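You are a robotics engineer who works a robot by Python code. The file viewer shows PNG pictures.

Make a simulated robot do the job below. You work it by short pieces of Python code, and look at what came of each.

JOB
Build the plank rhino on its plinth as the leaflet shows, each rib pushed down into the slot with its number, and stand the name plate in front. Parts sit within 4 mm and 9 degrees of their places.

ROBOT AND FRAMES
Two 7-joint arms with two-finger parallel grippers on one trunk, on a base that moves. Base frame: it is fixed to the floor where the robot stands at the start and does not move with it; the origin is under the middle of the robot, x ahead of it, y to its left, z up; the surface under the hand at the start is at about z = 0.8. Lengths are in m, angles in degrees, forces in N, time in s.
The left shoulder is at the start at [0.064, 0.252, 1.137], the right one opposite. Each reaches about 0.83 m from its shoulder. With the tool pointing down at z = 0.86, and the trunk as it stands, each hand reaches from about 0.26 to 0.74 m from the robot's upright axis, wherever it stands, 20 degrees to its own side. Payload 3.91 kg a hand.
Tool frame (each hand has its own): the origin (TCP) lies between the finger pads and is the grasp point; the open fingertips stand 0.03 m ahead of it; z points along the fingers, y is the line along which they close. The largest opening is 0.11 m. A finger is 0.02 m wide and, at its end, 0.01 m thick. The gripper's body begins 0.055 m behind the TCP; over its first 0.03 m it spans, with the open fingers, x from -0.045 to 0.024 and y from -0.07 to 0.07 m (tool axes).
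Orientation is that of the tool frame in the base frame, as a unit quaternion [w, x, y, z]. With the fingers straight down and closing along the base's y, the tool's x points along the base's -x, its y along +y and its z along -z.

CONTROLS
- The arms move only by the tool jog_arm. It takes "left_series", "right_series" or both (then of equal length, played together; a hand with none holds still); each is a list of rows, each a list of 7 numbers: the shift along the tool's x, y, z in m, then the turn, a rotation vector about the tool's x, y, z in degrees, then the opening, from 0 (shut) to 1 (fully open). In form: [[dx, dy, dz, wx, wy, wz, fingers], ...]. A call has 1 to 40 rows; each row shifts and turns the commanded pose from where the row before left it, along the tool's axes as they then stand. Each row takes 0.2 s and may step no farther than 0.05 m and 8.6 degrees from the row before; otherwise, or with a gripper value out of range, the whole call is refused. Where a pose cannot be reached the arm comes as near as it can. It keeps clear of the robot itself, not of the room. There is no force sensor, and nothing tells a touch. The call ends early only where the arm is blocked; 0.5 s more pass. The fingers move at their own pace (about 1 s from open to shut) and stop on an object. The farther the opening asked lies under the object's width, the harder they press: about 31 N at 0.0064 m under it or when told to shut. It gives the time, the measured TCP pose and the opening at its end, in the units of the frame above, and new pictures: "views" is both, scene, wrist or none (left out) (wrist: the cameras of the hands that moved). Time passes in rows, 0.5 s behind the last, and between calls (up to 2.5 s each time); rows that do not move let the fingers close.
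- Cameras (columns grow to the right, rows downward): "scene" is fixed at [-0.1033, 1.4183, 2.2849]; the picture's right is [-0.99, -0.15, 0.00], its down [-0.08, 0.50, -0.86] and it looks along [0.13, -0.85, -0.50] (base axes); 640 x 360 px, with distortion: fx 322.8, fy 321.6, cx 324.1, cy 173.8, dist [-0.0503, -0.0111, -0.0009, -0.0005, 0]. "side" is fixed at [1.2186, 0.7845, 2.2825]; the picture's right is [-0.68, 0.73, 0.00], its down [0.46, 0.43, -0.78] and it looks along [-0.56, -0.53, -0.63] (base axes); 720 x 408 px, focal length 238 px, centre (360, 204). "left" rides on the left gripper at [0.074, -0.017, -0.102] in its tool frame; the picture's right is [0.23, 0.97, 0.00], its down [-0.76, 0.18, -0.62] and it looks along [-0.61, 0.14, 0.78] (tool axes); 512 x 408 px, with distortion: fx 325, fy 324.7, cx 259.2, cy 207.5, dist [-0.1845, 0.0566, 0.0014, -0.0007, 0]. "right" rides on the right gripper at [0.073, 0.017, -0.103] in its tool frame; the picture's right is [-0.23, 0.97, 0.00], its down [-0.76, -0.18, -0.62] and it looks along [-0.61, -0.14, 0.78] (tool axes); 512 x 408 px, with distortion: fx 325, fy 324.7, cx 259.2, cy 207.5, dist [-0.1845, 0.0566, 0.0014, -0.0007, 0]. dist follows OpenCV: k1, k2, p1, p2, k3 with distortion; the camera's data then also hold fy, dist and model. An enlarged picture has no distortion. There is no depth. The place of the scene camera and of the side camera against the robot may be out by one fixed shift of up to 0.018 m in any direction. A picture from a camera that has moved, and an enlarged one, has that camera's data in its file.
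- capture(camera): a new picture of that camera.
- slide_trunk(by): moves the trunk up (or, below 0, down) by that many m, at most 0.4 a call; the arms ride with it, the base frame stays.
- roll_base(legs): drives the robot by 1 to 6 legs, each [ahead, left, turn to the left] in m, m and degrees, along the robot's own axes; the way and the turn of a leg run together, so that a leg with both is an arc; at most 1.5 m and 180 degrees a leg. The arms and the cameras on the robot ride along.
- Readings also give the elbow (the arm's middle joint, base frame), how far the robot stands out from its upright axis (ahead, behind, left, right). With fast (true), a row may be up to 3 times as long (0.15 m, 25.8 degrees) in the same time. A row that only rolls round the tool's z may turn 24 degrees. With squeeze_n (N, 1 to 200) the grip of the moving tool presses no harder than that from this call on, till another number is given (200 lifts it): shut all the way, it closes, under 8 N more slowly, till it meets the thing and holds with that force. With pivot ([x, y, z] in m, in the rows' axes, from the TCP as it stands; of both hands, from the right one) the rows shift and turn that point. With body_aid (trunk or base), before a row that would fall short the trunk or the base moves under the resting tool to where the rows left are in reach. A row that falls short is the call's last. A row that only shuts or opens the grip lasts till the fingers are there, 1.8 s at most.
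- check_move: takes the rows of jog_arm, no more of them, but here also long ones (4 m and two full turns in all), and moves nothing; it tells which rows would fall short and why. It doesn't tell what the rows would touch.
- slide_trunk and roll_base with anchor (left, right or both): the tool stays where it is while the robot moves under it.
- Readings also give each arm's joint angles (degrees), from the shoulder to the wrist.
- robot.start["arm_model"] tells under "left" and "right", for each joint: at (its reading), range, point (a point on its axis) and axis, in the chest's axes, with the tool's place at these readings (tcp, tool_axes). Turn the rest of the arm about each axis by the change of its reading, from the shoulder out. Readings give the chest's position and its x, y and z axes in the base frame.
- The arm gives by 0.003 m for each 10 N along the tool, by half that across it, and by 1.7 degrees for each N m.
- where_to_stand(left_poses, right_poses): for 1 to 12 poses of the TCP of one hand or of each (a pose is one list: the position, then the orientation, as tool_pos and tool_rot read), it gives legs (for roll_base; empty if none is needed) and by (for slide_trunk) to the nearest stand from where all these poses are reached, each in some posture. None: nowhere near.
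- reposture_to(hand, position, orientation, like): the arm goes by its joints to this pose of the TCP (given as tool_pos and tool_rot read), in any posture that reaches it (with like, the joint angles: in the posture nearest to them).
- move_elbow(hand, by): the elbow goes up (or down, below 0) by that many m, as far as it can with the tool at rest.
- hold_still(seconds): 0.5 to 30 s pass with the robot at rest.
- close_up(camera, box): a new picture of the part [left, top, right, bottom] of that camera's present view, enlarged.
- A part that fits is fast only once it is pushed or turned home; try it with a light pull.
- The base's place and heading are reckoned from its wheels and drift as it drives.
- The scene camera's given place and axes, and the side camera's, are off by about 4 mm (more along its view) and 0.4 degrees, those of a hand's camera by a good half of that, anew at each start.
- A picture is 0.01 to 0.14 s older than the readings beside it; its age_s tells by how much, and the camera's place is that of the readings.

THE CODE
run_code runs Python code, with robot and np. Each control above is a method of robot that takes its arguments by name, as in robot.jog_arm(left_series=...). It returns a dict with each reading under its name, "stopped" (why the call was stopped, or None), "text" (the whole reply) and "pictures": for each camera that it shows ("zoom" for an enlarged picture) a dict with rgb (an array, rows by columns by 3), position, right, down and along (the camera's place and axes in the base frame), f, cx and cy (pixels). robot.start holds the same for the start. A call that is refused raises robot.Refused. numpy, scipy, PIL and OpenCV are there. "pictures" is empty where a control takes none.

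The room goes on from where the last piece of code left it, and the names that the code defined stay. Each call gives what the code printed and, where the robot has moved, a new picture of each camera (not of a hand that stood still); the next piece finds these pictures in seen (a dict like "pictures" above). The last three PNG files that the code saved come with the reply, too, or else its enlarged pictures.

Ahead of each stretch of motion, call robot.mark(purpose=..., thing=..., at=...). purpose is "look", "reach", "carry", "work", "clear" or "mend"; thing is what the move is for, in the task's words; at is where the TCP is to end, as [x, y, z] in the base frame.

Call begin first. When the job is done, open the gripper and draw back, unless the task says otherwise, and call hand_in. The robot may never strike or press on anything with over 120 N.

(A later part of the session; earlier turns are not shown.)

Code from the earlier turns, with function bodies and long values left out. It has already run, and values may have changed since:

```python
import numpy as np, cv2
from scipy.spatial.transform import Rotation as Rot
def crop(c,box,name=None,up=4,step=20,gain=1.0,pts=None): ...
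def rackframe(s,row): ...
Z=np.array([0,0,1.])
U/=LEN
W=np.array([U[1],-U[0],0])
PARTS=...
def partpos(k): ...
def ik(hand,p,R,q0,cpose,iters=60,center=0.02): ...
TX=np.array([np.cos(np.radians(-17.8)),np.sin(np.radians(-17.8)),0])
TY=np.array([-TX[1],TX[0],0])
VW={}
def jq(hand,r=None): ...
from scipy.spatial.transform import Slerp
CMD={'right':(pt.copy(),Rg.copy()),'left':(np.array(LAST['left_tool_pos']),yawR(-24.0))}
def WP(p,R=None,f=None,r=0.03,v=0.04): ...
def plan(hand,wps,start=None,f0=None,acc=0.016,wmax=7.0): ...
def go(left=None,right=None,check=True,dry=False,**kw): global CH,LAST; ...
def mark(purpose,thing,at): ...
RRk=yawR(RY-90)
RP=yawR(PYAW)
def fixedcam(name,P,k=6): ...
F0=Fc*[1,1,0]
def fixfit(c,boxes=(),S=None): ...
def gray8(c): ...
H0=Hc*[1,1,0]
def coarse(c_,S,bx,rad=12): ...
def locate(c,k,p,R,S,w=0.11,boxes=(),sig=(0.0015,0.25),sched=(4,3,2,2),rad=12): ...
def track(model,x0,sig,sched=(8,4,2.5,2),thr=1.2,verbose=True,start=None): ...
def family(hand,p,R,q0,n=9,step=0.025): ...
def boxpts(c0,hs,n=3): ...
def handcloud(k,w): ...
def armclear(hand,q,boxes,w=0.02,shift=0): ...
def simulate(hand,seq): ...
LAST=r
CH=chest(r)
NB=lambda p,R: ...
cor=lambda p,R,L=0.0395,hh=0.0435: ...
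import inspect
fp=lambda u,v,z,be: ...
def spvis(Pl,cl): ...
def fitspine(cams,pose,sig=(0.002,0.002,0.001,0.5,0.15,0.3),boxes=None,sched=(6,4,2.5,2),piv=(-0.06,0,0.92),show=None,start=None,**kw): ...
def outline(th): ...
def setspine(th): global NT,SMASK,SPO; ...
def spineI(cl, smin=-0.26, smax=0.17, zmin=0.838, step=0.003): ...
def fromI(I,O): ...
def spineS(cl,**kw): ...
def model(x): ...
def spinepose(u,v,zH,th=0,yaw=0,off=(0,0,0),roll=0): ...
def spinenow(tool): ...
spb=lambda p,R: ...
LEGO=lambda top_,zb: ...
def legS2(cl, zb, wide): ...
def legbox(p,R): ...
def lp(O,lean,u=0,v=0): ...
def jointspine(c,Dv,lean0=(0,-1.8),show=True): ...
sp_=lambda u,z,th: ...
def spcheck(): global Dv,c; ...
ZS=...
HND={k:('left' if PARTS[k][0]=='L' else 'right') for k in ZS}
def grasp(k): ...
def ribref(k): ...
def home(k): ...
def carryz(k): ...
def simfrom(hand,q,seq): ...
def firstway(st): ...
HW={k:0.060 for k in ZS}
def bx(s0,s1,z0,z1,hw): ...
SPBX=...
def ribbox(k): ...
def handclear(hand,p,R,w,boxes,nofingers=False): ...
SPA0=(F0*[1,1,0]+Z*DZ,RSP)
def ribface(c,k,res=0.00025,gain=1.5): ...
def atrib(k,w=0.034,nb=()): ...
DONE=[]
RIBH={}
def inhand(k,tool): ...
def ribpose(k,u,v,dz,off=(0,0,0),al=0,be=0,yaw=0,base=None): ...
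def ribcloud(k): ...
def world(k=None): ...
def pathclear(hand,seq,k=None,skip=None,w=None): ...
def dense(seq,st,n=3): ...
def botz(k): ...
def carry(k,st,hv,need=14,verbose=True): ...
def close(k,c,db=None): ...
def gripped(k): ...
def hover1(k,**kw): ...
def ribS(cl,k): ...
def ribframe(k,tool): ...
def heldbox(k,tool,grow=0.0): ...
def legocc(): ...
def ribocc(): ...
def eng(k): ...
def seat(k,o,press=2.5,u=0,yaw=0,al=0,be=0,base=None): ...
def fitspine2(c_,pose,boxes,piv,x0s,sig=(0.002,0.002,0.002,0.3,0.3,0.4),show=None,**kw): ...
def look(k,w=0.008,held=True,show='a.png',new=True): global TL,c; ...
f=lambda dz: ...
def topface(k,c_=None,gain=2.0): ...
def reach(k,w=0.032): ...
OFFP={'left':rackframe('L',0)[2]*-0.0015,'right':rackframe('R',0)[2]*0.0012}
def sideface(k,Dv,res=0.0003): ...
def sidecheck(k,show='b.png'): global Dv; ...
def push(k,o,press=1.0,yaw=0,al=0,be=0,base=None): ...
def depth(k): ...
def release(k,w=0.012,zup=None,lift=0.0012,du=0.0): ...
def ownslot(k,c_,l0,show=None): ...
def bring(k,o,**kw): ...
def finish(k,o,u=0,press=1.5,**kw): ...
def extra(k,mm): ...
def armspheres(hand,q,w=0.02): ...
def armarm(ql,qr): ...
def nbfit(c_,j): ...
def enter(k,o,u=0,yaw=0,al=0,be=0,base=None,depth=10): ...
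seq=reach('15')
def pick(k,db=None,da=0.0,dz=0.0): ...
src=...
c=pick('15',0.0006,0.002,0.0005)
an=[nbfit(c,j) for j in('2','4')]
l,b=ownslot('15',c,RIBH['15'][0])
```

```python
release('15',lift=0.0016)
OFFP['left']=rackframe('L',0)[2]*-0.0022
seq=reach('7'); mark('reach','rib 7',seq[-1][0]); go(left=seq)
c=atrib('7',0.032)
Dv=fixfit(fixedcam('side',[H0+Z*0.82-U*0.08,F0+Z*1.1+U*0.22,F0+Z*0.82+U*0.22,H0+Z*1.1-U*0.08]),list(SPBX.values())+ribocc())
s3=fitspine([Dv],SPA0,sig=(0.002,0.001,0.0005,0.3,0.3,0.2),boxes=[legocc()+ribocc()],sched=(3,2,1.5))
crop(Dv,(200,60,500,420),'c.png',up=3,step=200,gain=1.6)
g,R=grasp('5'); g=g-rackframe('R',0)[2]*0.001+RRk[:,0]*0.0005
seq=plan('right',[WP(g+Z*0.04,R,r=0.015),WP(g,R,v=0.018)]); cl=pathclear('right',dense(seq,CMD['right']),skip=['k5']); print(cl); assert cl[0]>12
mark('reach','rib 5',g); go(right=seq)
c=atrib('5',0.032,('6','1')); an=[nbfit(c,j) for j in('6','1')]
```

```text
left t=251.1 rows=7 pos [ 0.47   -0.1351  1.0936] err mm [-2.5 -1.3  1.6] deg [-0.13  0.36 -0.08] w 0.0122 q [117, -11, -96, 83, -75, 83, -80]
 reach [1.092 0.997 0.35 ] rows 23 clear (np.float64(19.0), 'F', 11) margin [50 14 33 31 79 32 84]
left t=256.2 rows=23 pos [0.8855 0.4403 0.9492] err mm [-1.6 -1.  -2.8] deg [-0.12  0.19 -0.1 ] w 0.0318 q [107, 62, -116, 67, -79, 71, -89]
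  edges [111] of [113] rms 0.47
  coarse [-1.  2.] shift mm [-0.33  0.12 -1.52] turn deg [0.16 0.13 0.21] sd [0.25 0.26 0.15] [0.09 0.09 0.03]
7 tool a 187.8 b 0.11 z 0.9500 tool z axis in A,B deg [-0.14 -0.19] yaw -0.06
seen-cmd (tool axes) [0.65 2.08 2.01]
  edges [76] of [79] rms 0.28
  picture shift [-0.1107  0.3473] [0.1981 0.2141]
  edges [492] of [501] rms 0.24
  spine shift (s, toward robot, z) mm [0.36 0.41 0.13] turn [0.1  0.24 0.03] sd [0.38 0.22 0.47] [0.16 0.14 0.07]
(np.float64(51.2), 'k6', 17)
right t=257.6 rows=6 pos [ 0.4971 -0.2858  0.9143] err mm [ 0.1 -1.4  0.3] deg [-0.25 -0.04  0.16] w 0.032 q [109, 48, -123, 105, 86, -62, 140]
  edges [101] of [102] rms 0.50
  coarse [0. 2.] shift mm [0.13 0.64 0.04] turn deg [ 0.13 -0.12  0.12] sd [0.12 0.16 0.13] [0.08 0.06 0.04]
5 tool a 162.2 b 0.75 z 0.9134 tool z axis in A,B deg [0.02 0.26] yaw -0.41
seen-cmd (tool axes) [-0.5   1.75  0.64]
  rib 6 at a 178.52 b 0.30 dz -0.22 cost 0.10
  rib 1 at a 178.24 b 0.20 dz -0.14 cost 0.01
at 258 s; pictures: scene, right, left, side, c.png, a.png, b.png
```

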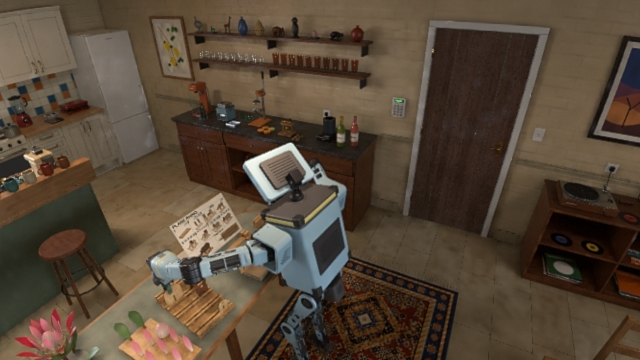

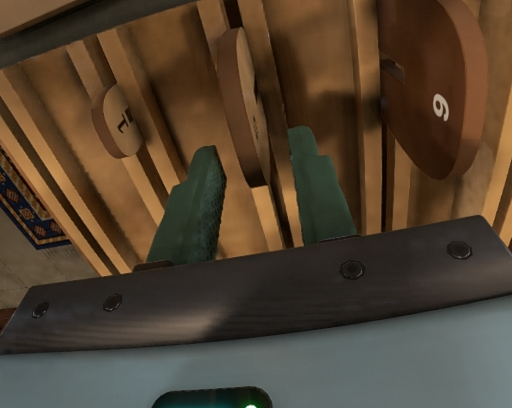

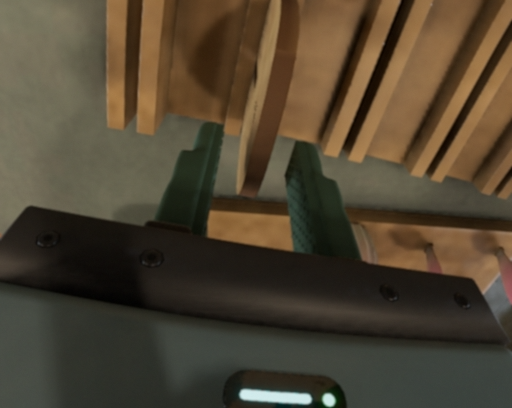

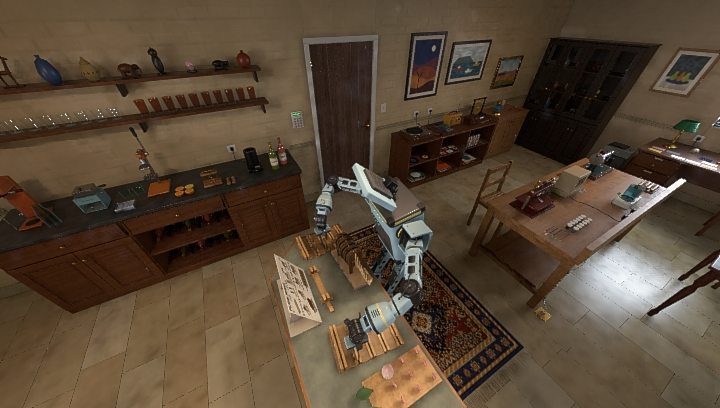

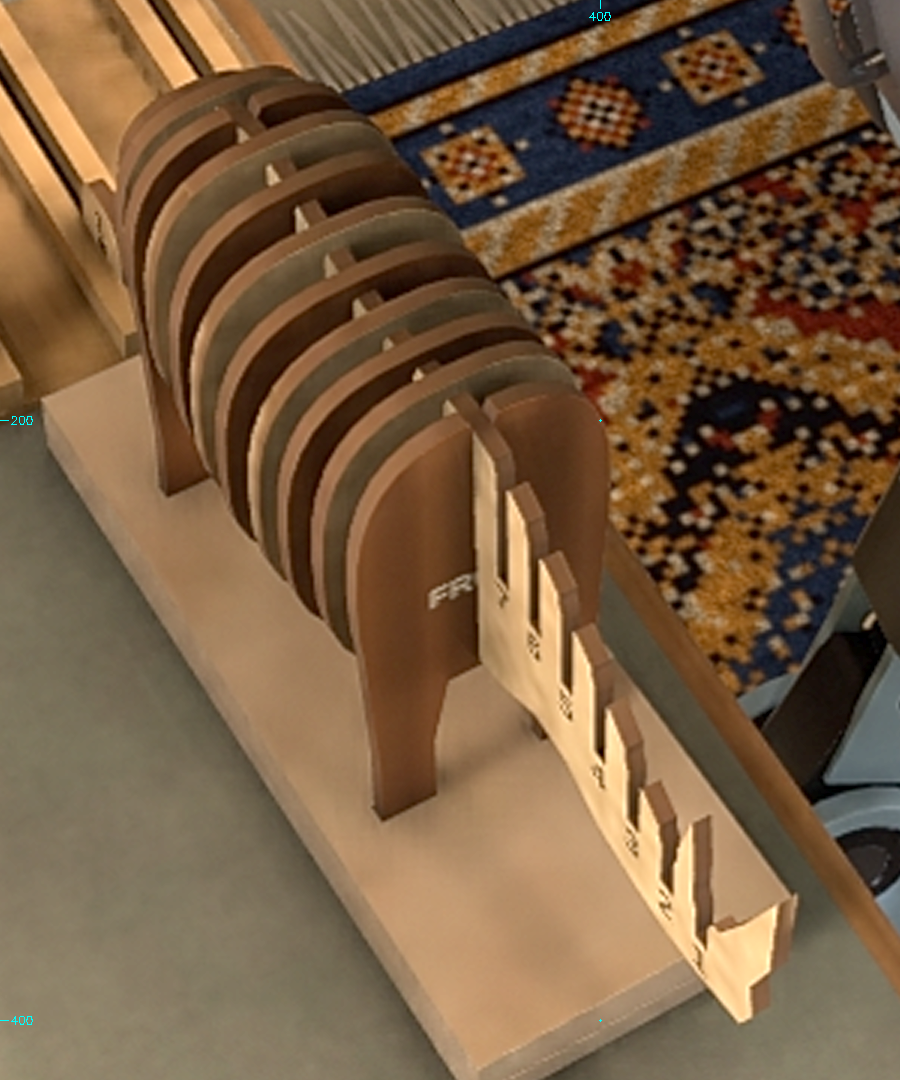

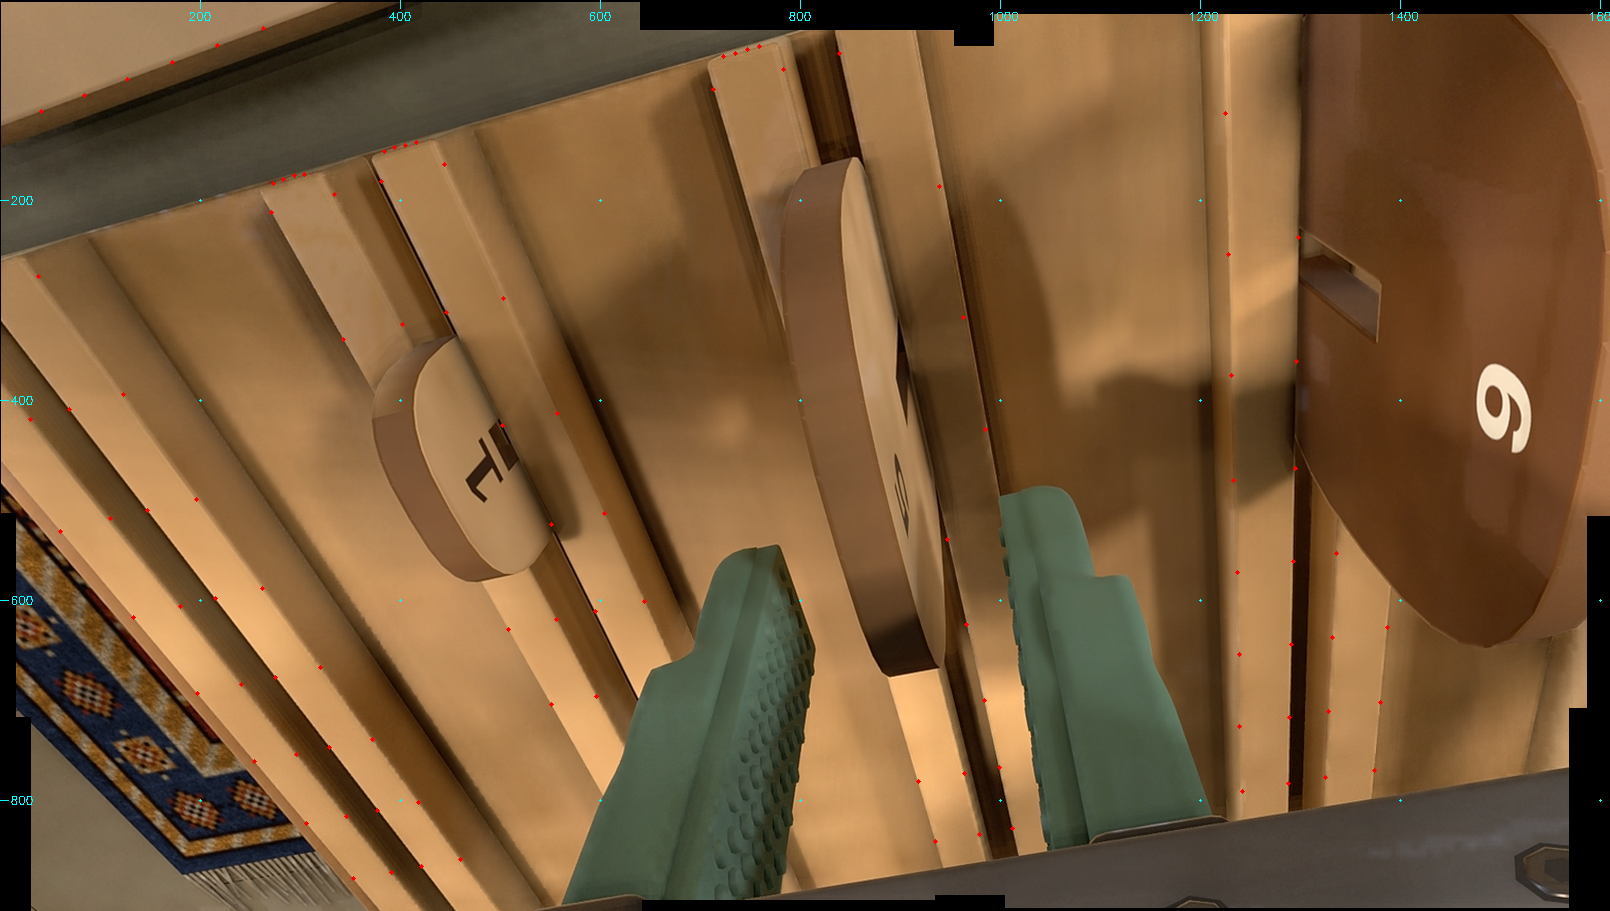

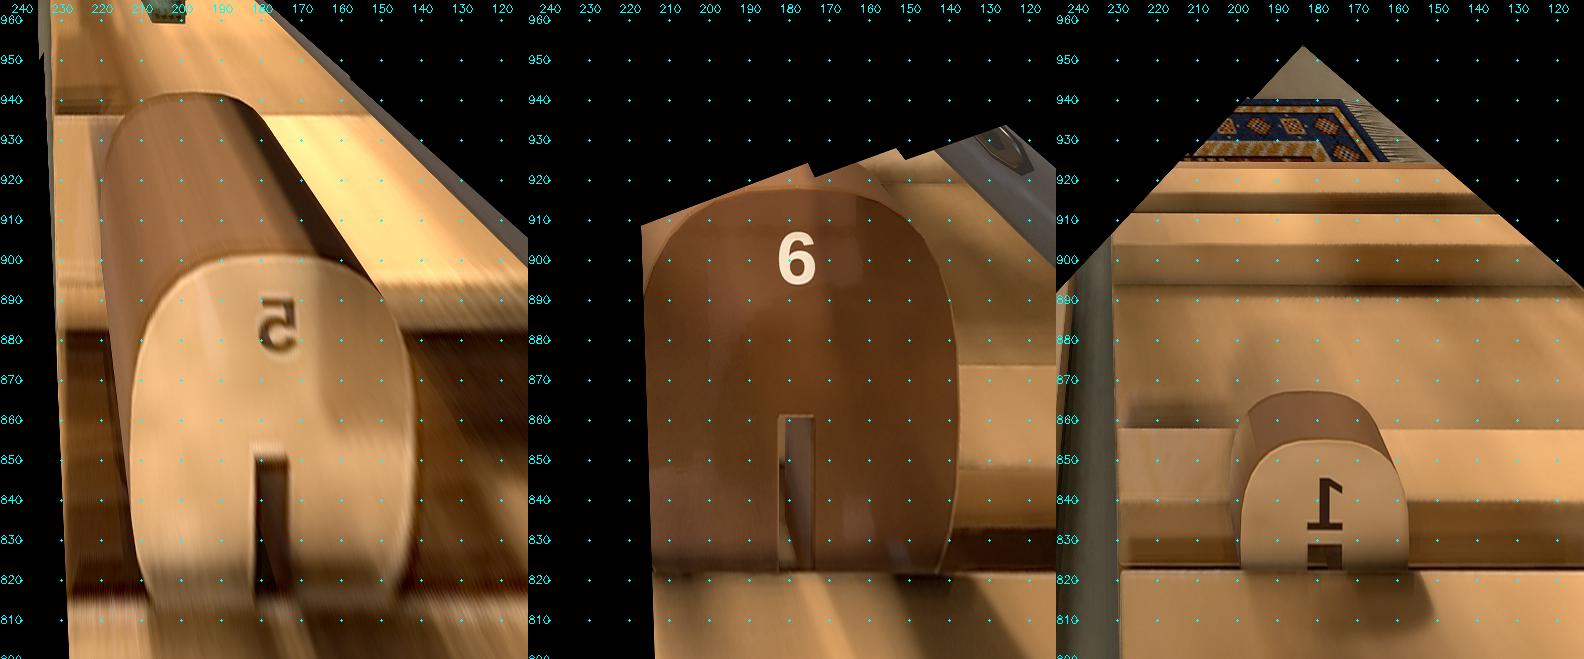

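```python
for k in('1','5','6'): PARTS[k]=PARTS[k][:2]+(178.4,PARTS[k][3])
PARTS['6']=PARTS['6'][:3]+(0.918,); PARTS['5']=PARTS['5'][:3]+(0.903,); ZS['5']=853.7; ZS['6']=861
def fixhand(k,nb,bias):
    an=[nbfit(c,j) for j in nb]; l,b=ownslot(k,c,RIBH[k][0]); sg=1 if (c['tool'][1][:,0]@rackframe(*PARTS[k][:2])[1])>0 else -1
    d=[b[1]-bias]+([sg*(np.mean(an)-PARTS[k][2])] if an else [0]); RIBH[k]=(RIBH[k][0]+[np.mean(np.clip(d,-1.5,1.5))*1e-3,0,0],RIBH[k][1]); print(' own',b[1:],'corrections',np.round(d,2),'->',(RIBH[k][0]*1e3).round(2))
c=pick('5',-0.0005,-0.0008); fixhand('5',('6','1'),0.8)
off=bring('5',(-0.3,-0.3,2.5),al=0.15); dv=sidecheck('5')
```

```text
slot end in tool [16.18  0.   59.67] pitch -0.02
right t=258.6 rows=2 pos [ 0.4972 -0.2851  0.9142] err mm [ 0.9 -0.1  0.2] deg [-0.25 -0.04  0.16] w 0.0069 q [110, 48, -123, 105, 86, -62, 140]
  edges [97] of [98] rms 0.52
  coarse [-1.  6.] shift mm [ 0.42  0.78 -0.35] turn deg [ 0.19 -0.23  0.06] sd [0.14 0.16 0.13] [0.08 0.06 0.04]
5 tool a 160.9 b -0.00 z 0.9140 tool z axis in A,B deg [-0.02  0.35] yaw -0.34
 slot end in tool [17.48  0.   60.34] pitch 0.02
  rib 6 at a 177.94 b 0.00 dz 0.47 cost 0.16
  rib 1 at a 178.18 b 0.16 dz -0.12 cost 0.01
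 own (np.float64(-1.5), np.float64(-0.15000000000000058)) corrections [-2.3  -0.34] -> [16.56  0.   60.34]
 carry: bottom at 1.062 lift 0.22999999999999998 f 0.35 rows 25 clear (np.float64(16.0), 'F', 37) joint margin [37 16 25 32 49 28 32]
right t=264.0 rows=25 pos [0.5457 0.1311 1.1228] err mm [ 1.8 -1.1 -1.4] deg [ 0.15 -0.02 -0.07] w 0.0069 q [124, -7, -95, 94, 110, -81, 90]
  spine fit 360/372 rms 0.40 cost 0.14 shift [-1.53 -1.57 -2.37] [-0.2  0.4 -0. ] sd [0.04 0.03 0.11]
 seen-cmd [-0.61  0.51  1.15] slot end [  0.17   0.75 100.71]  mouth [ 0.44  0.7  53.01] lean U -0.32 W 0.06 yaw 0.04
  edges [53, 336] of [59, 348] rms 0.25
 side: rib off by v 0.22 z -0.29 sd [0.22 0.87] shift [-0.03  0.24]
at 264 s; pictures: scene, right, side, a.png, b.png
```

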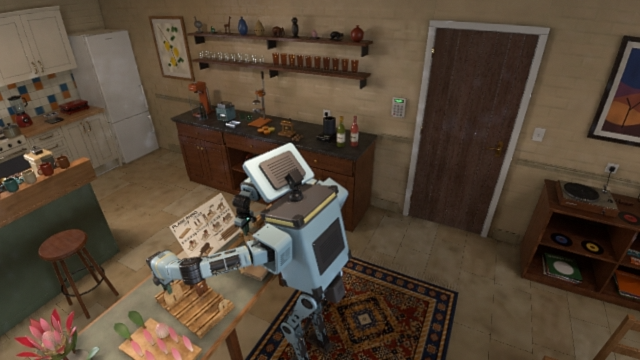

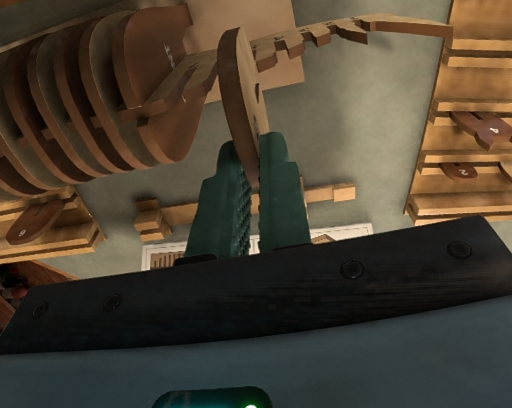

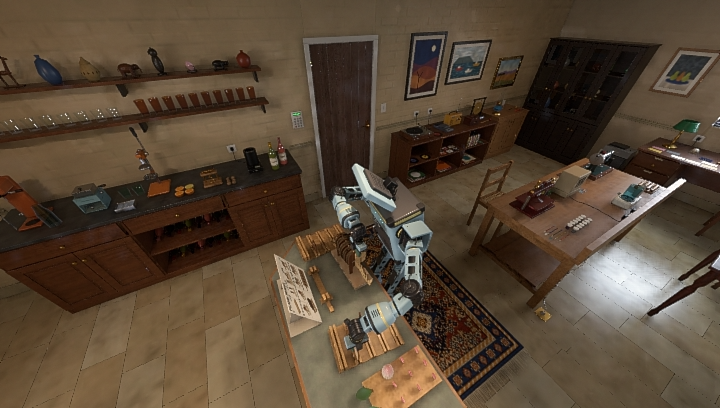

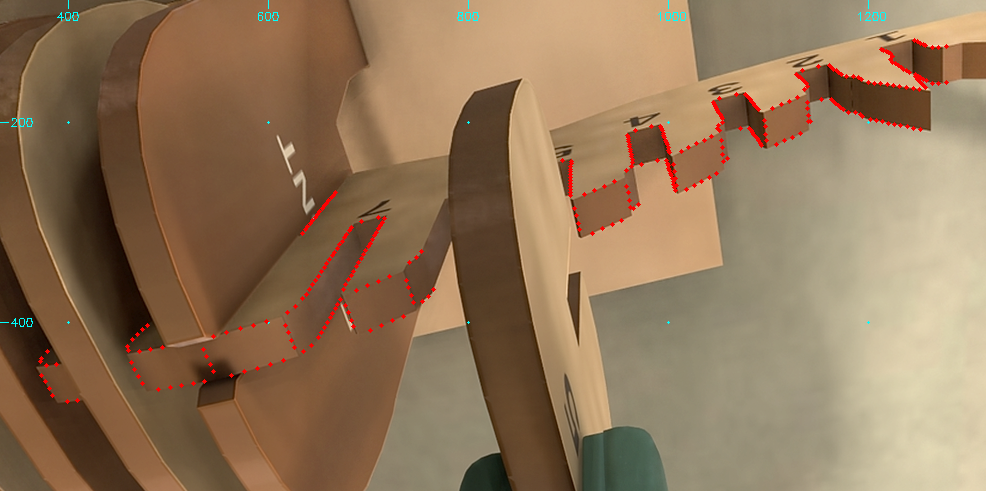

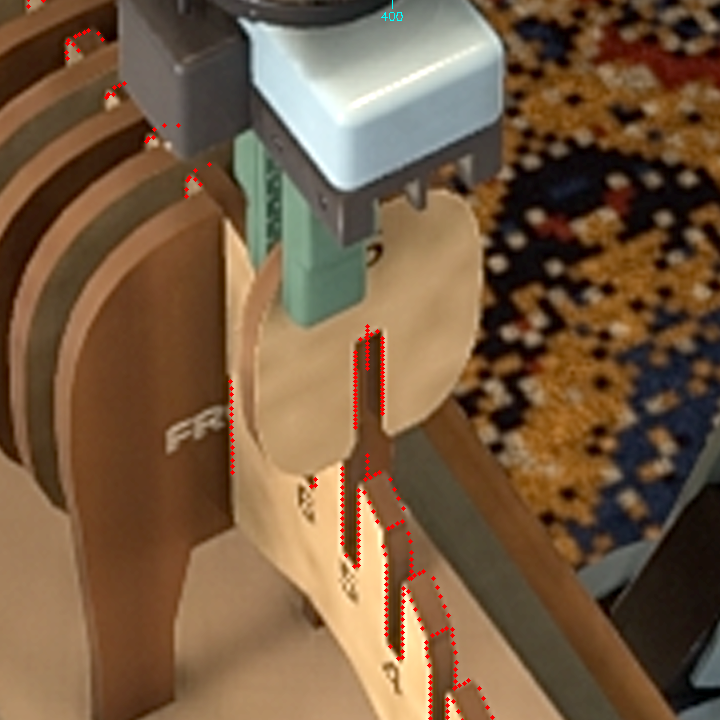

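```python
finish('5',(-0.4,0.55,1.6),u=-0.4,al=0.15,press=1.2)
```

```text
right t=266.3 rows=9 pos [0.5419 0.1321 1.0577] err mm [-1.1 -0.   0.3] deg [ 0.17  0.09 -0.07] w 0.0069 q [119, -8, -102, 96, 105, -75, 92]
  spine fit 382/390 rms 0.44 cost 0.16 shift [-0.25 -0.67 -1.13] [-0.22  0.32  0.09] sd [0.03 0.03 0.06]
 seen-cmd [-0.67  0.02  2.52] slot end [-0.14 -0.65 35.3 ]  mouth [  0.17  -0.74 -12.4 ] lean U -0.37 W 0.11 yaw 0.04
right t=267.7 rows=5 pos [0.5436 0.1304 1.0216] err mm [ 0.5 -2.1  0.5] deg [ 0.17  0.09 -0.07] w 0.0069 q [116, -10, -105, 96, 101, -72, 93]
  spine fit 397/405 rms 0.50 cost 0.21 shift [-1.62 -0.56 -2.04] [-0.05  0.39  0.13] sd [0.03 0.03 0.05]
 seen-cmd [-0.83 -0.37  3.18] slot end [ 0.14 -0.91 -0.32]  mouth [  0.46  -0.9  -48.02] lean U -0.39 W -0.01 yaw 0.00
 depth -0.32 load 0.7 mm
at 268 s; pictures: scene, right, side, a.png
```

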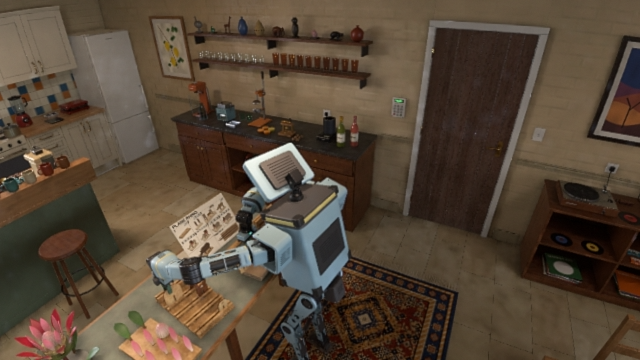

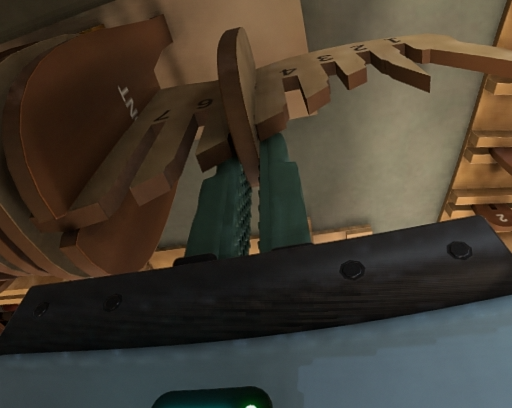

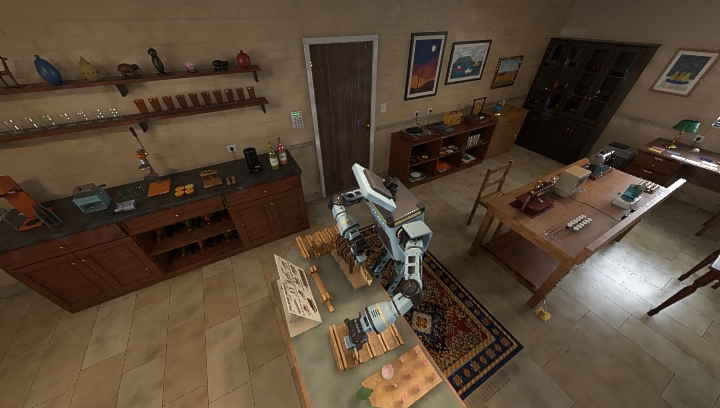

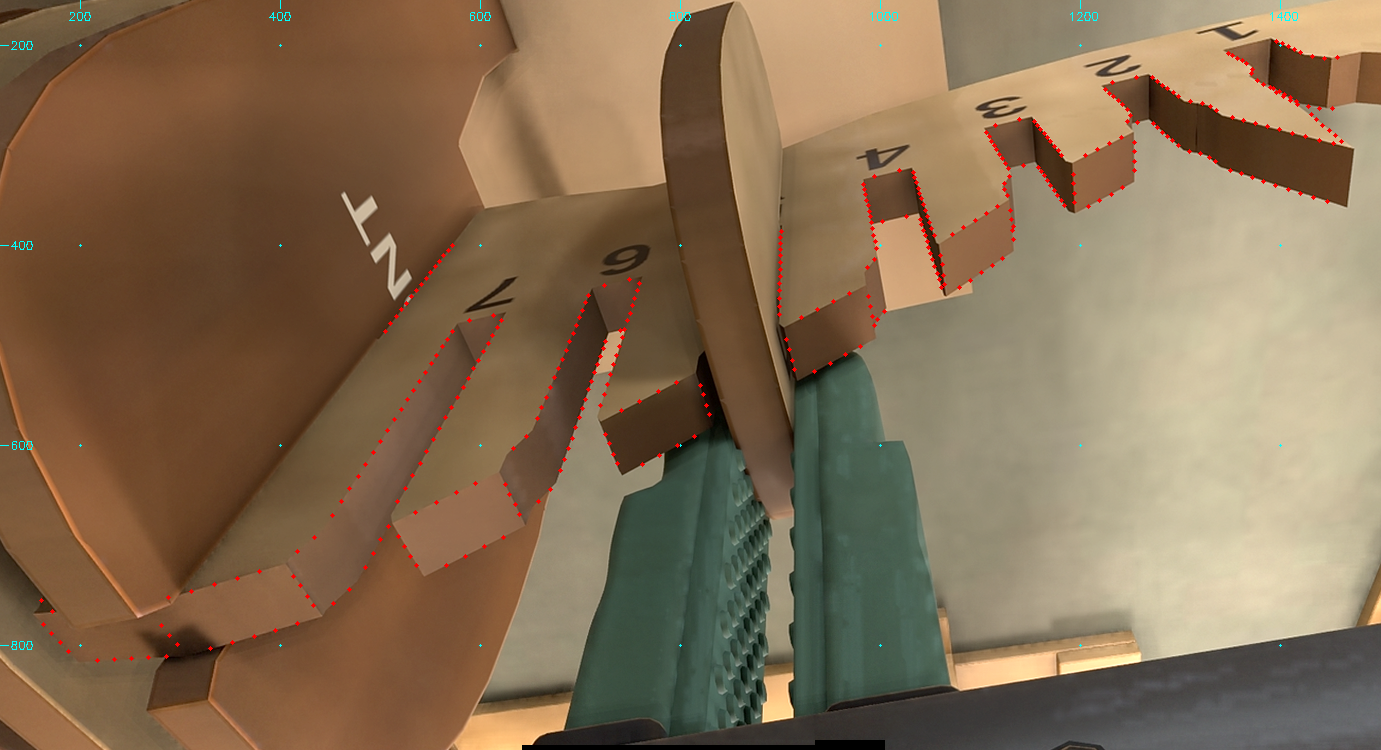

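```python
extra('5',1.2)
release('5',lift=0.0016)
OFFP['right']=rackframe('R',0)[2]*0.0012
seq=reach('6'); mark('reach','rib 6',seq[-1][0]); go(right=seq)
c=atrib('6',0.032,('1',))
s,row,a,zt=PARTS['6']; O,A,B=rackframe(s,row); d=c['tool'][0]-O
assert abs(d@B)<0.004 and abs(d@A-0.1614)<0.003
c=pick('6',None,0.1612-d@A); fixhand('6',('1',),0.0)
off=bring('6',(-0.5,0.0,2.0),al=0.15); dv=sidecheck('6')
```

```text
right t=267.9 rows=1 pos [0.5436 0.1305 1.0215] err mm [ 0.5 -2.   1.6] deg [ 0.17  0.09 -0.07] w 0.0069 q [116, -10, -105, 96, 101, -72, 93]
  spine fit 397/405 rms 0.50 cost 0.20 shift [-1.45 -0.59 -2.06] [-0.05  0.37  0.14] sd [0.02 0.03 0.04]
 seen-cmd [-0.82 -0.36  4.37] slot end [ 0.15 -0.91 -0.33]  mouth [  0.47  -0.91 -48.03] lean U -0.39 W 0.00 yaw 0.00
 depth -0.33
right t=270.0 rows=8 pos [0.5434 0.1319 1.092 ] err mm [ 0.3 -0.6  0. ] deg [-0.08  0.01  0.05] w 0.0118 q [121, -8, -98, 95, 108, -78, 91]
 reach [1.092 0.973 0.55 ] rows 19 clear (np.float64(13.3), 'r14', 19) margin [45 16 25 38 56 37 43]
right t=274.3 rows=19 pos [ 0.5751 -0.3127  0.9287] err mm [ 0.3 -2.1  0.7] deg [0.   0.   0.16] w 0.0317 q [110, 38, -123, 86, 99, -62, 128]
  edges [114] of [119] rms 0.52
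  coarse [2. 2.] shift mm [ 0.04  0.71 -0.04] turn deg [ 0.01 -0.    0.12] sd [0.12 0.17 0.11] [0.08 0.04 0.04]
6 tool a 160.2 b 0.05 z 0.9276 tool z axis in A,B deg [0.07 0.06] yaw -0.4
seen-cmd (tool axes) [-1.18  1.24  0.43]
 slot end in tool [18.1   0.   66.59] pitch -0.07
right t=275.0 rows=2 pos [ 0.5737 -0.3105  0.9268] err mm [-1.3 -0.8 -1.2] deg [-0.02 -0.16 -0.25] w 0.0068 q [110, 38, -123, 86, 99, -62, 128]
  edges [121] of [123] rms 0.51
  coarse [1. 5.] shift mm [-0.09  0.36 -1.35] turn deg [0.04 0.03 0.06] sd [0.1  0.16 0.1 ] [0.07 0.04 0.03]
6 tool a 160.9 b -0.46 z 0.9272 tool z axis in A,B deg [0.05 0.08] yaw 0.15
 slot end in tool [17.46  0.   66.2 ] pitch -0.05
  rib 1 at a 178.13 b 0.20 dz -0.28 cost 0.02
 own (np.float64(0.0), np.float64(-6.661338147750939e-16)) corrections [ 0.   -0.27] -> [17.33  0.   66.2 ]
 carry: bottom at 1.062 lift 0.07 f 0.35 rows 21 clear (np.float64(16.0), 'F', 32) joint margin [37 20 24 42 46 30 43]
right t=279.6 rows=21 pos [0.5388 0.1105 1.1523] err mm [ 0.5  0.5 -1.3] deg [-0.31  0.09  0.05] w 0.0068 q [129, -4, -95, 96, 115, -82, 88]
  spine fit 296/304 rms 0.37 cost 0.13 shift [-0.55  0.12 -2.06] [-0.11  0.29  0.08] sd [0.06 0.04 0.13]
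 seen-cmd [0.41 0.39 0.81] slot end [  0.88   0.33 115.04]  mouth [ 0.72  0.29 60.04] lean U 0.17 W 0.05 yaw 0.04
  edges [69, 356] of [73, 364] rms 0.23
 side: rib off by v -0.58 z -1.46 sd [0.19 0.89] shift [0.01 0.23]
at 280 s; pictures: scene, right, side, a.png, b.png
```

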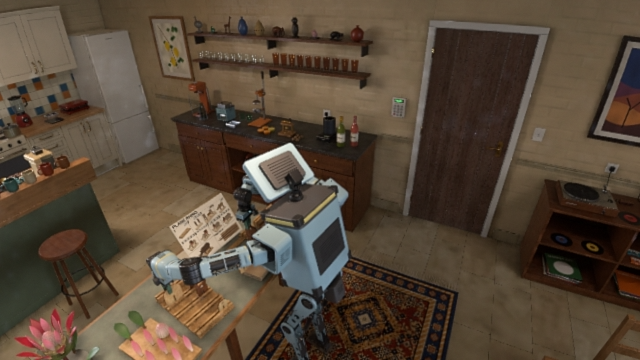

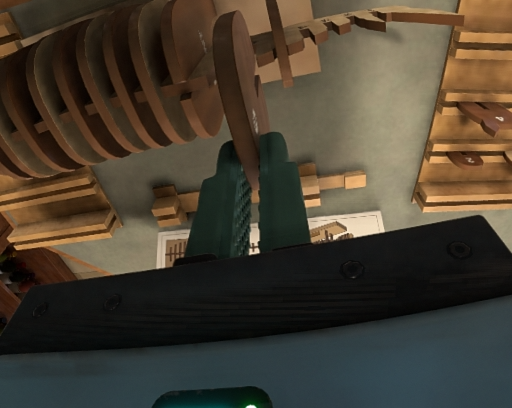

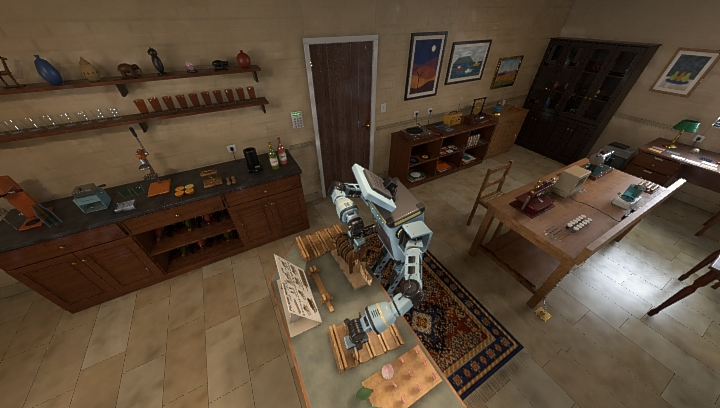

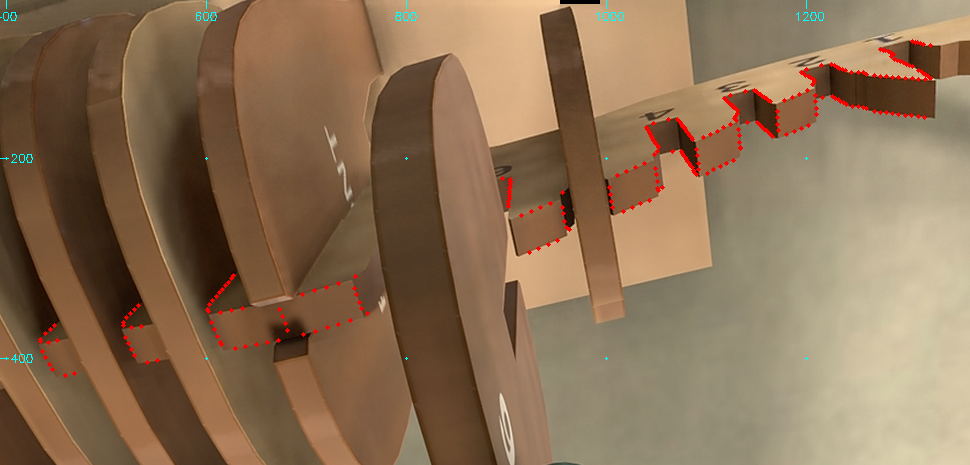

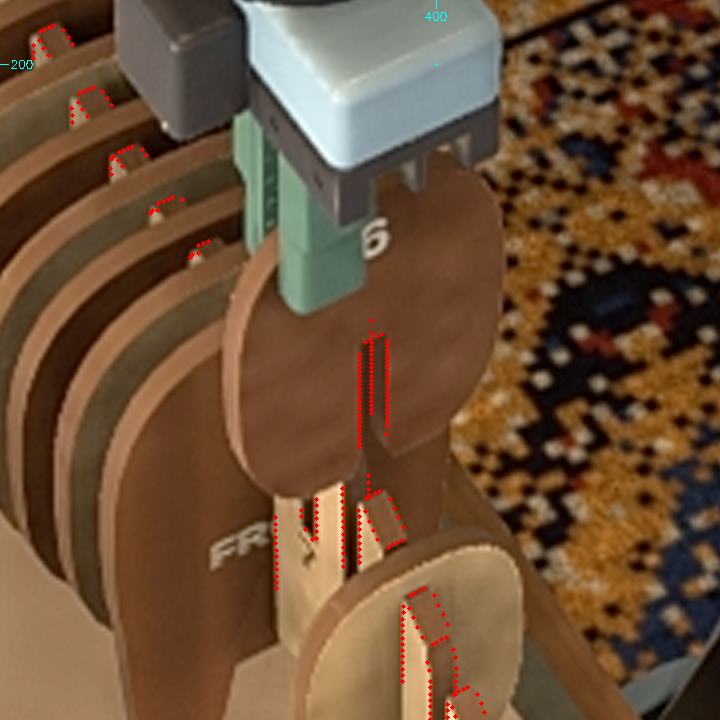

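```python
finish('6',(0.2,0.0,1.4),u=-0.4,al=0.0,press=1.6)
RR1=RRk@np.diag([-1,-1,1]); print(RR1[:,0])
done_=DONE+['6','7']; built=dict(SPBX,**{'r'+j:ribbox(j) for j in done_})
e1=partpos('1')
for nm,Rg,xo in(('cam to tail, far grip',RRk,0.016),('cam away, tail-side grip',RR1,0.016),('cam away, far grip',RR1,-0.016)):
    g=e1-Rg[:,0]*xo+Z*(0.03-0.017); print(nm,handclear('right',g,Rg,0.026,built))
    for bn,Rb in(('RP',RP),('RP180',RP@np.diag([-1,-1,1]))):
        t=home('1')-Rb@np.array([xo,0,g[2]-ZS['1']*1e-3]); res=[]
        for dzz in(0,0.06,0.17):
            best=None
            for q0 in(jq('right'),[100,-20,-80,70,70,-80,60],[80,0,-60,70,50,-80,60],[60,-15,-40,70,30,-80,0],[100,-20,-80,70,-100,80,-90]):
                q,e=ik('right',t+Z*dzz,Rb,q0,CH,iters=150)
                if best is None or e<best[1]-1e-4: best=(q,e)
            res.append((best[0].round().astype(int).tolist(),round(best[1]*1e3,1)))
        print('   ',bn,handclear('right',t,Rb,0.012,built),res)
```

```text
right t=281.8 rows=9 pos [0.5376 0.1086 1.077 ] err mm [-0.4 -0.2 -2.2] deg [-0.1   0.2   0.16] w 0.0068 q [124, -5, -102, 100, 109, -74, 90]
  spine fit 342/353 rms 0.46 cost 0.18 shift [-1.12 -0.14 -1.39] [-0.18  0.23  0.11] sd [0.04 0.04 0.08]
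 seen-cmd [0.06 0.36 1.23] slot end [-0.17  0.12 41.11]  mouth [  0.14  -0.07 -13.89] lean U -0.32 W 0.20 yaw 0.00
right t=282.9 rows=5 pos [0.5384 0.1082 1.0386] err mm [ 0.3 -1.   2. ] deg [-0.1   0.2   0.05] w 0.0068 q [120, -6, -106, 100, 105, -70, 92]
  spine fit 359/367 rms 0.49 cost 0.21 shift [-2.02 -0.01 -1.28] [-0.08  0.36  0.18] sd [0.03 0.03 0.06]
 seen-cmd [-0.1   0.13  3.63] slot end [ 0.15 -0.06  0.86]  mouth [  0.5   -0.23 -54.14] lean U -0.37 W 0.17 yaw -0.06
 depth 0.86 load 2.4 mm
[-0.3045 -0.9525  0.    ]
cam to tail, far grip [('r16', 11), ('tail', 12), ('rump', 19)]
    RP [('neck', 3), ('horn', 7), ('head', 31)] [([86, -23, -90, 75, -107, 91, -91], np.float64(5.5)), ([101, -23, -92, 77, 88, -88, 92], np.float64(7.5)), ([121, -23, -90, 74, 108, -87, 89], np.float64(4.1))]
    RP180 [('neck', 3), ('horn', 7), ('head', 31)] [([84, -23, -90, 80, 71, -94, -86], np.float64(1.9)), ([93, -22, -86, 83, -100, 95, 97], np.float64(14.1)), ([123, -23, -90, 81, -70, 85, 94], np.float64(3.7))]
cam away, tail-side grip [('tail', 7), ('r16', 29), ('rump', 30)]
    RP [('neck', 3), ('horn', 7), ('head', 31)] [([86, -23, -90, 75, -107, 91, -91], np.float64(5.5)), ([101, -23, -92, 77, 88, -88, 92], np.float64(7.5)), ([121, -23, -90, 74, 108, -87, 89], np.float64(4.1))]
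    RP180 [('neck', 3), ('horn', 7), ('head', 31)] [([84, -23, -90, 80, 71, -94, -86], np.float64(1.9)), ([93, -22, -86, 83, -100, 95, 97], np.float64(14.1)), ([123, -23, -90, 81, -70, 85, 94], np.float64(3.7))]
cam away, far grip [('tail', 39), ('r16', 61), ('rump', 62)]
    RP [('neck', 3), ('horn', 7), ('head', 30)] [([84, -23, -90, 80, 71, -94, 94], np.float64(1.9)), ([98, -23, -90, 83, -95, 91, -83], np.float64(4.7)), ([123, -23, -90, 80, 110, -85, 94], np.float64(3.4))]
    RP180 [('neck', 3), ('horn', 7), ('head', 30)] [([82, -22, -86, 75, -112, 96, 88], np.float64(15.5)), ([95, -22, -87, 77, -99, 94, 91], np.float64(11.5)), ([121, -23, -90, 75, -72, 87, 89], np.float64(4.7))]
at 283 s; pictures: scene, right, side, a.png
```

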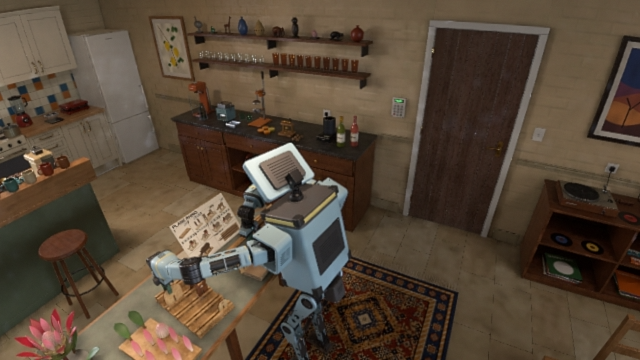

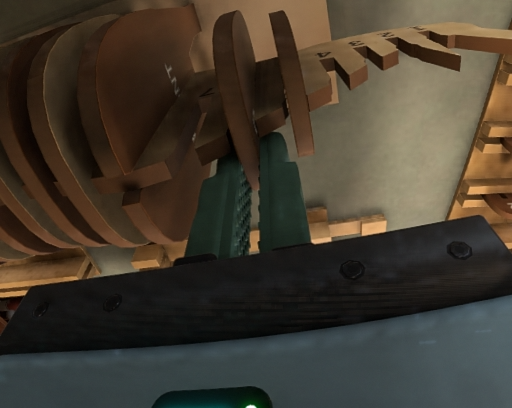

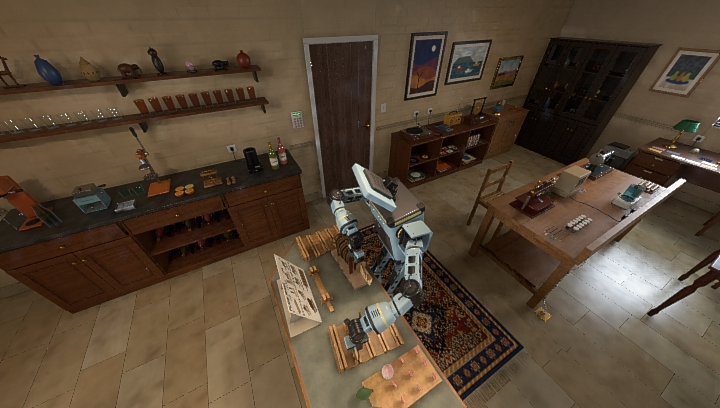

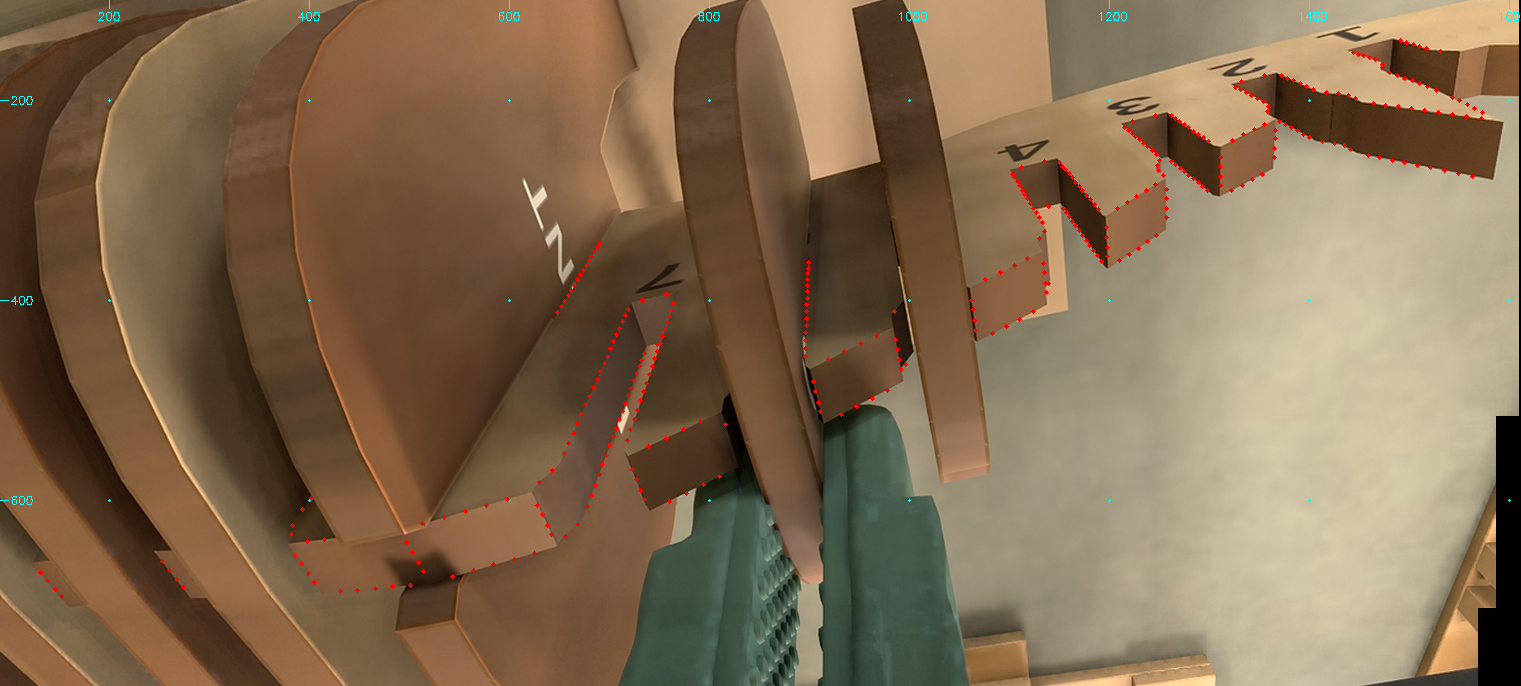

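```python
def grasp1(lean,xo=0.0165,dep=0.017):
    # the hand leans away from the tail, in the rib's plane; 'tip' is the middle of the fingertips
    Rg=RR1@Rot.from_rotvec([0,-np.radians(lean),0]).as_matrix()
    tip=partpos('1')+RR1[:,0]*xo-Z*dep
    return tip-Rg[:,2]*0.03,Rg
q6=jq('right'); st=(CMD['right'][0]*[1,1,0]+Z*1.092,CMD['right'][1])
for lean in(0,10,15,20,25,30):
    g,Rg=grasp1(lean); inhand('1',(g,Rg)); t=ribpose('1',0,0,0)
    mid_=Slerp([0,1],Rot.from_matrix(np.array([st[1],Rg])))(0.7).as_matrix()
    s1=plan('right',[WP(st[0],st[1]),WP(g*[1,1,0]+Z*1.095-RRk[:,0]*0.0,Rg,r=0.05),WP(g,Rg)]); Q1,E1,m1=simfrom('right',q6,s1)
    s2=plan('right',[WP(g+Z*0.28,Rg,r=0.04),WP(t[0]+Z*0.17,t[1],r=0.02),WP(t[0],t[1])],start=(g,Rg)); Q2,E2,m2=simfrom('right',Q1[-1],s2)
    print(lean,'wrist lean',np.degrees(-t[1][:,2]@W).round(1),'pick',Q1[-1].round().astype(int),round(E1*1e3,1),m1.round().astype(int),'put',Q2[-1].round().astype(int),round(E2*1e3,1),m2.round().astype(int),handclear('right',g,Rg,0.026,built)[0],handclear('right',t[0],t[1],0.012,built)[:2])
```

```text
slot end in tool [-16.5   0.   39.4] pitch -0.00
0 wrist lean 0.0 pick [  98   58 -118  119   70  -64  -30] 0.0 [45 17 29 15 55 28 80] put [ 91 -21 -96  82  80 -88  98] 34.7 [35  2 30 16 41 23 72] ('tail', 40) [('neck', 3), ('horn', 7)]
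 slot end in tool [-14.62   0.    42.12] pitch 10.00
10 wrist lean -9.9 pick [  96   63 -116  117   79  -56  -41] 0.0 [45 17 31 14 55 34 80] put [ 88 -21 -96  88  68 -93 105] 52.9 [33  2 32 12 52 22 63] ('tail', 55) [('neck', 5), ('horn', 10)]
 slot end in tool [-13.5    0.    43.35] pitch 15.00
15 wrist lean -14.8 pick [  95   65 -115  115   84  -52  -48] 0.0 [45 17 32 13 55 36 80] put [ 85 -21 -96  90  61 -97 106] 62.4 [33  2 32 10 51 18 58] ('tail', 63) [('neck', 12), ('horn', 12)]
 slot end in tool [-12.29   0.    44.48] pitch 20.00
20 wrist lean -19.6 pick [  94   67 -114  113   91  -49  -56] 0.0 [45 17 33 13 54 39 80] put [  81  -22  -95   93   53 -101  106] 72.2 [33  1 33  7 49 14 53] ('tail', 71) [('horn', 16), ('neck', 19)]
 slot end in tool [-10.98   0.    45.49] pitch 25.00
25 wrist lean -24.2 pick [  92   68 -114  111   99  -47  -64] 0.0 [45 17 33 12 51 40 80] put [  75  -22  -94   94   41 -106  103] 82.2 [34  1 34  4 46  9 50] ('tail', 79) [('horn', 19), ('neck', 27)]
 slot end in tool [-9.59  0.   46.39] pitch 30.00
30 wrist lean -28.6 pick [  91   69 -113  108  107  -45  -73] 0.0 [45 17 34 11 47 40 80] put [  63  -23  -90   96   21 -112   93] 90.2 [27  0 34  1 42  1 45] ('tail', 88) [('horn', 23), ('r5', 31)]
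at 283 s; pictures: none, as the robot has not moved
```

```python
hd=np.radians(LAST['robot x, y, heading'][2]); LEFT=np.array([-np.sin(hd),np.cos(hd),0]); print(LEFT,TY,TX,LAST['stands out'])
CH0=CH; g,Rg=grasp1(0,0.0165,0.016); inhand('1',(g,Rg)); t=ribpose('1',0,0,0)
for sh in(0.04,0.06,0.08,0.10):
    CH=CH0; pk=g-LEFT*sh+Z*0.06
    s0=plan('right',[WP(st[0],st[1]),WP(pk*[1,1,0]+Z*1.095,Rg,r=0.08),WP(pk,Rg)]); Q0,E0,m0=simfrom('right',q6,s0)
    CH=(CH0[0]+LEFT*sh,CH0[1])
    s1=plan('right',[WP(g,Rg)],start=(g+Z*0.06,Rg)); Q1,E1,m1=simfrom('right',Q0[-1],s1)
    s2=plan('right',[WP(g+Z*0.25,Rg,r=0.04),WP(t[0]+Z*0.16,t[1],r=0.02),WP(t[0],t[1])],start=(g,Rg)); Q2,E2,m2=simfrom('right',Q1[-1],s2)
    print(sh,'pick',Q1[-1].round().astype(int),round(max(E0,E1)*1e3,1),np.minimum(m0,m1).round().astype(int),'put',Q2[-1].round().astype(int),round(E2*1e3,1),m2.round().astype(int))
    q=np.array([120,27,-106,127,-82,75,-75.]); stl=(ribpose('7',0,0,0)[0]*[1,1,0]+Z*1.092+LEFT*sh,RP)
    for k in('2','3','4'):
        gk,R=grasp(k); tk=ribpose(k,0,0,0)
        s1=plan('left',[WP(stl[0]*[1,1,0]+Z*1.09,stl[1],r=0.03),WP(gk*[1,1,0]+Z*1.0,R,r=0.05),WP(gk,R)],start=stl); Q1,E1,m1=simfrom('left',q,s1)
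        s2=plan('left',[WP(gk+Z*0.12,R,r=0.03),WP(tk[0]+Z*0.12,tk[1],r=0.02),WP(tk[0],tk[1])],start=(gk,R)); Q2,E2,m2=simfrom('left',Q1[-1],s2); q=Q2[-1]; stl=tk[:2]
        print('    ',k,Q1[-1].round().astype(int),q.round().astype(int),round(max(E1,E2)*1e3,1),np.minimum(m1,m2).round().astype(int))
CH=CH0
```

```text
[0.4051 0.9143 0.    ] [0.3057 0.9521 0.    ] [ 0.9521 -0.3057  0.    ] [0.552, 0.28, 0.614, 0.312]
 slot end in tool [-16.5   0.   40.4] pitch -0.00
0.04 pick [  99   64 -119  118   72  -63  -37] 0.0 [45 17 28 14 55 27 80] put [ 116  -23 -113   90  104  -62   98] 0.0 [38  0 29 13 46 23 74]
     2 [ 103   53 -120   84  -87   60  -60] [ 114   40 -117  135  -99   70  -76] 0.0 [43 52 27  7 65 36 91]
     3 [  98   91 -119  134 -116   66  -42] [  93   40  -92  133 -101   89  -77] 12.3 [42 49 28  0 48 18 90]
     4 [  85   69  -92  106 -102   74  -52] [ 96  35 -90 132 -97  91 -75] 0.0 [62 57 55  9 62 17 93]
0.06 pick [ 100   66 -119  117   73  -62  -41] 0.0 [45 17 28 14 55 26 80] put [ 120  -21 -116   95  105  -58   99] 0.0 [38  2 28 13 47 22 73]
     2 [ 103   51 -120   86  -88   60  -57] [ 113   36 -116  134  -98   70  -74] 0.0 [44 52 27  9 66 36 93]
     3 [  80   88 -102  136 -117   67  -37] [  82   35  -81  132 -105   99  -77] 17.5 [43 52 32  0 47  8 93]
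     4 [  71   67  -74  108 -106   81  -50] [  85   30  -79  130 -102  101  -75] 0.0 [74 51 67 11 58  6 95]
0.08 pick [ 100   69 -120  116   74  -62  -45] 0.0 [45 17 27 14 55 26 80] put [ 120  -18 -116   99  103  -58  101] 0.0 [38  5 27 12 47 21 71]
     2 [ 103   49 -120   87  -88   60  -54] [ 113   31 -115  132  -97   70  -71] 0.0 [44 52 27 10 67 37 96]
     3 [  67   85  -89  138 -119   70  -33] [  76   30  -74  130 -108  106  -77] 25.2 [43 49 33  0 45  1 95]
     4 [  61   63  -61  109 -110   87  -49] [  80   25  -74  127 -104  107  -74] 0.0 [79 45 73 13 54  0 95]
0.1 pick [ 101   71 -121  114   75  -61  -49] 0.0 [45 17 26 14 55 25 80] put [ 120  -15 -116  103  101  -57  102] 0.0 [37  8 27 11 48 20 70]
     2 [ 103   47 -120   88  -89   60  -51] [ 113   27 -114  130  -96   69  -70] 0.0 [45 50 27 12 68 37 96]
     3 [  70   82  -92  139 -120   72  -29] [  76   26  -75  128 -108  106  -75] 32.3 [44 45 33  1 44  0 97]
     4 [  61   60  -61  110 -111   88  -46] [  80   21  -75  125 -105  107  -73] 0.0 [79 41 72 14 53  0 97]
at 283 s; pictures: none, as the robot has not moved
```

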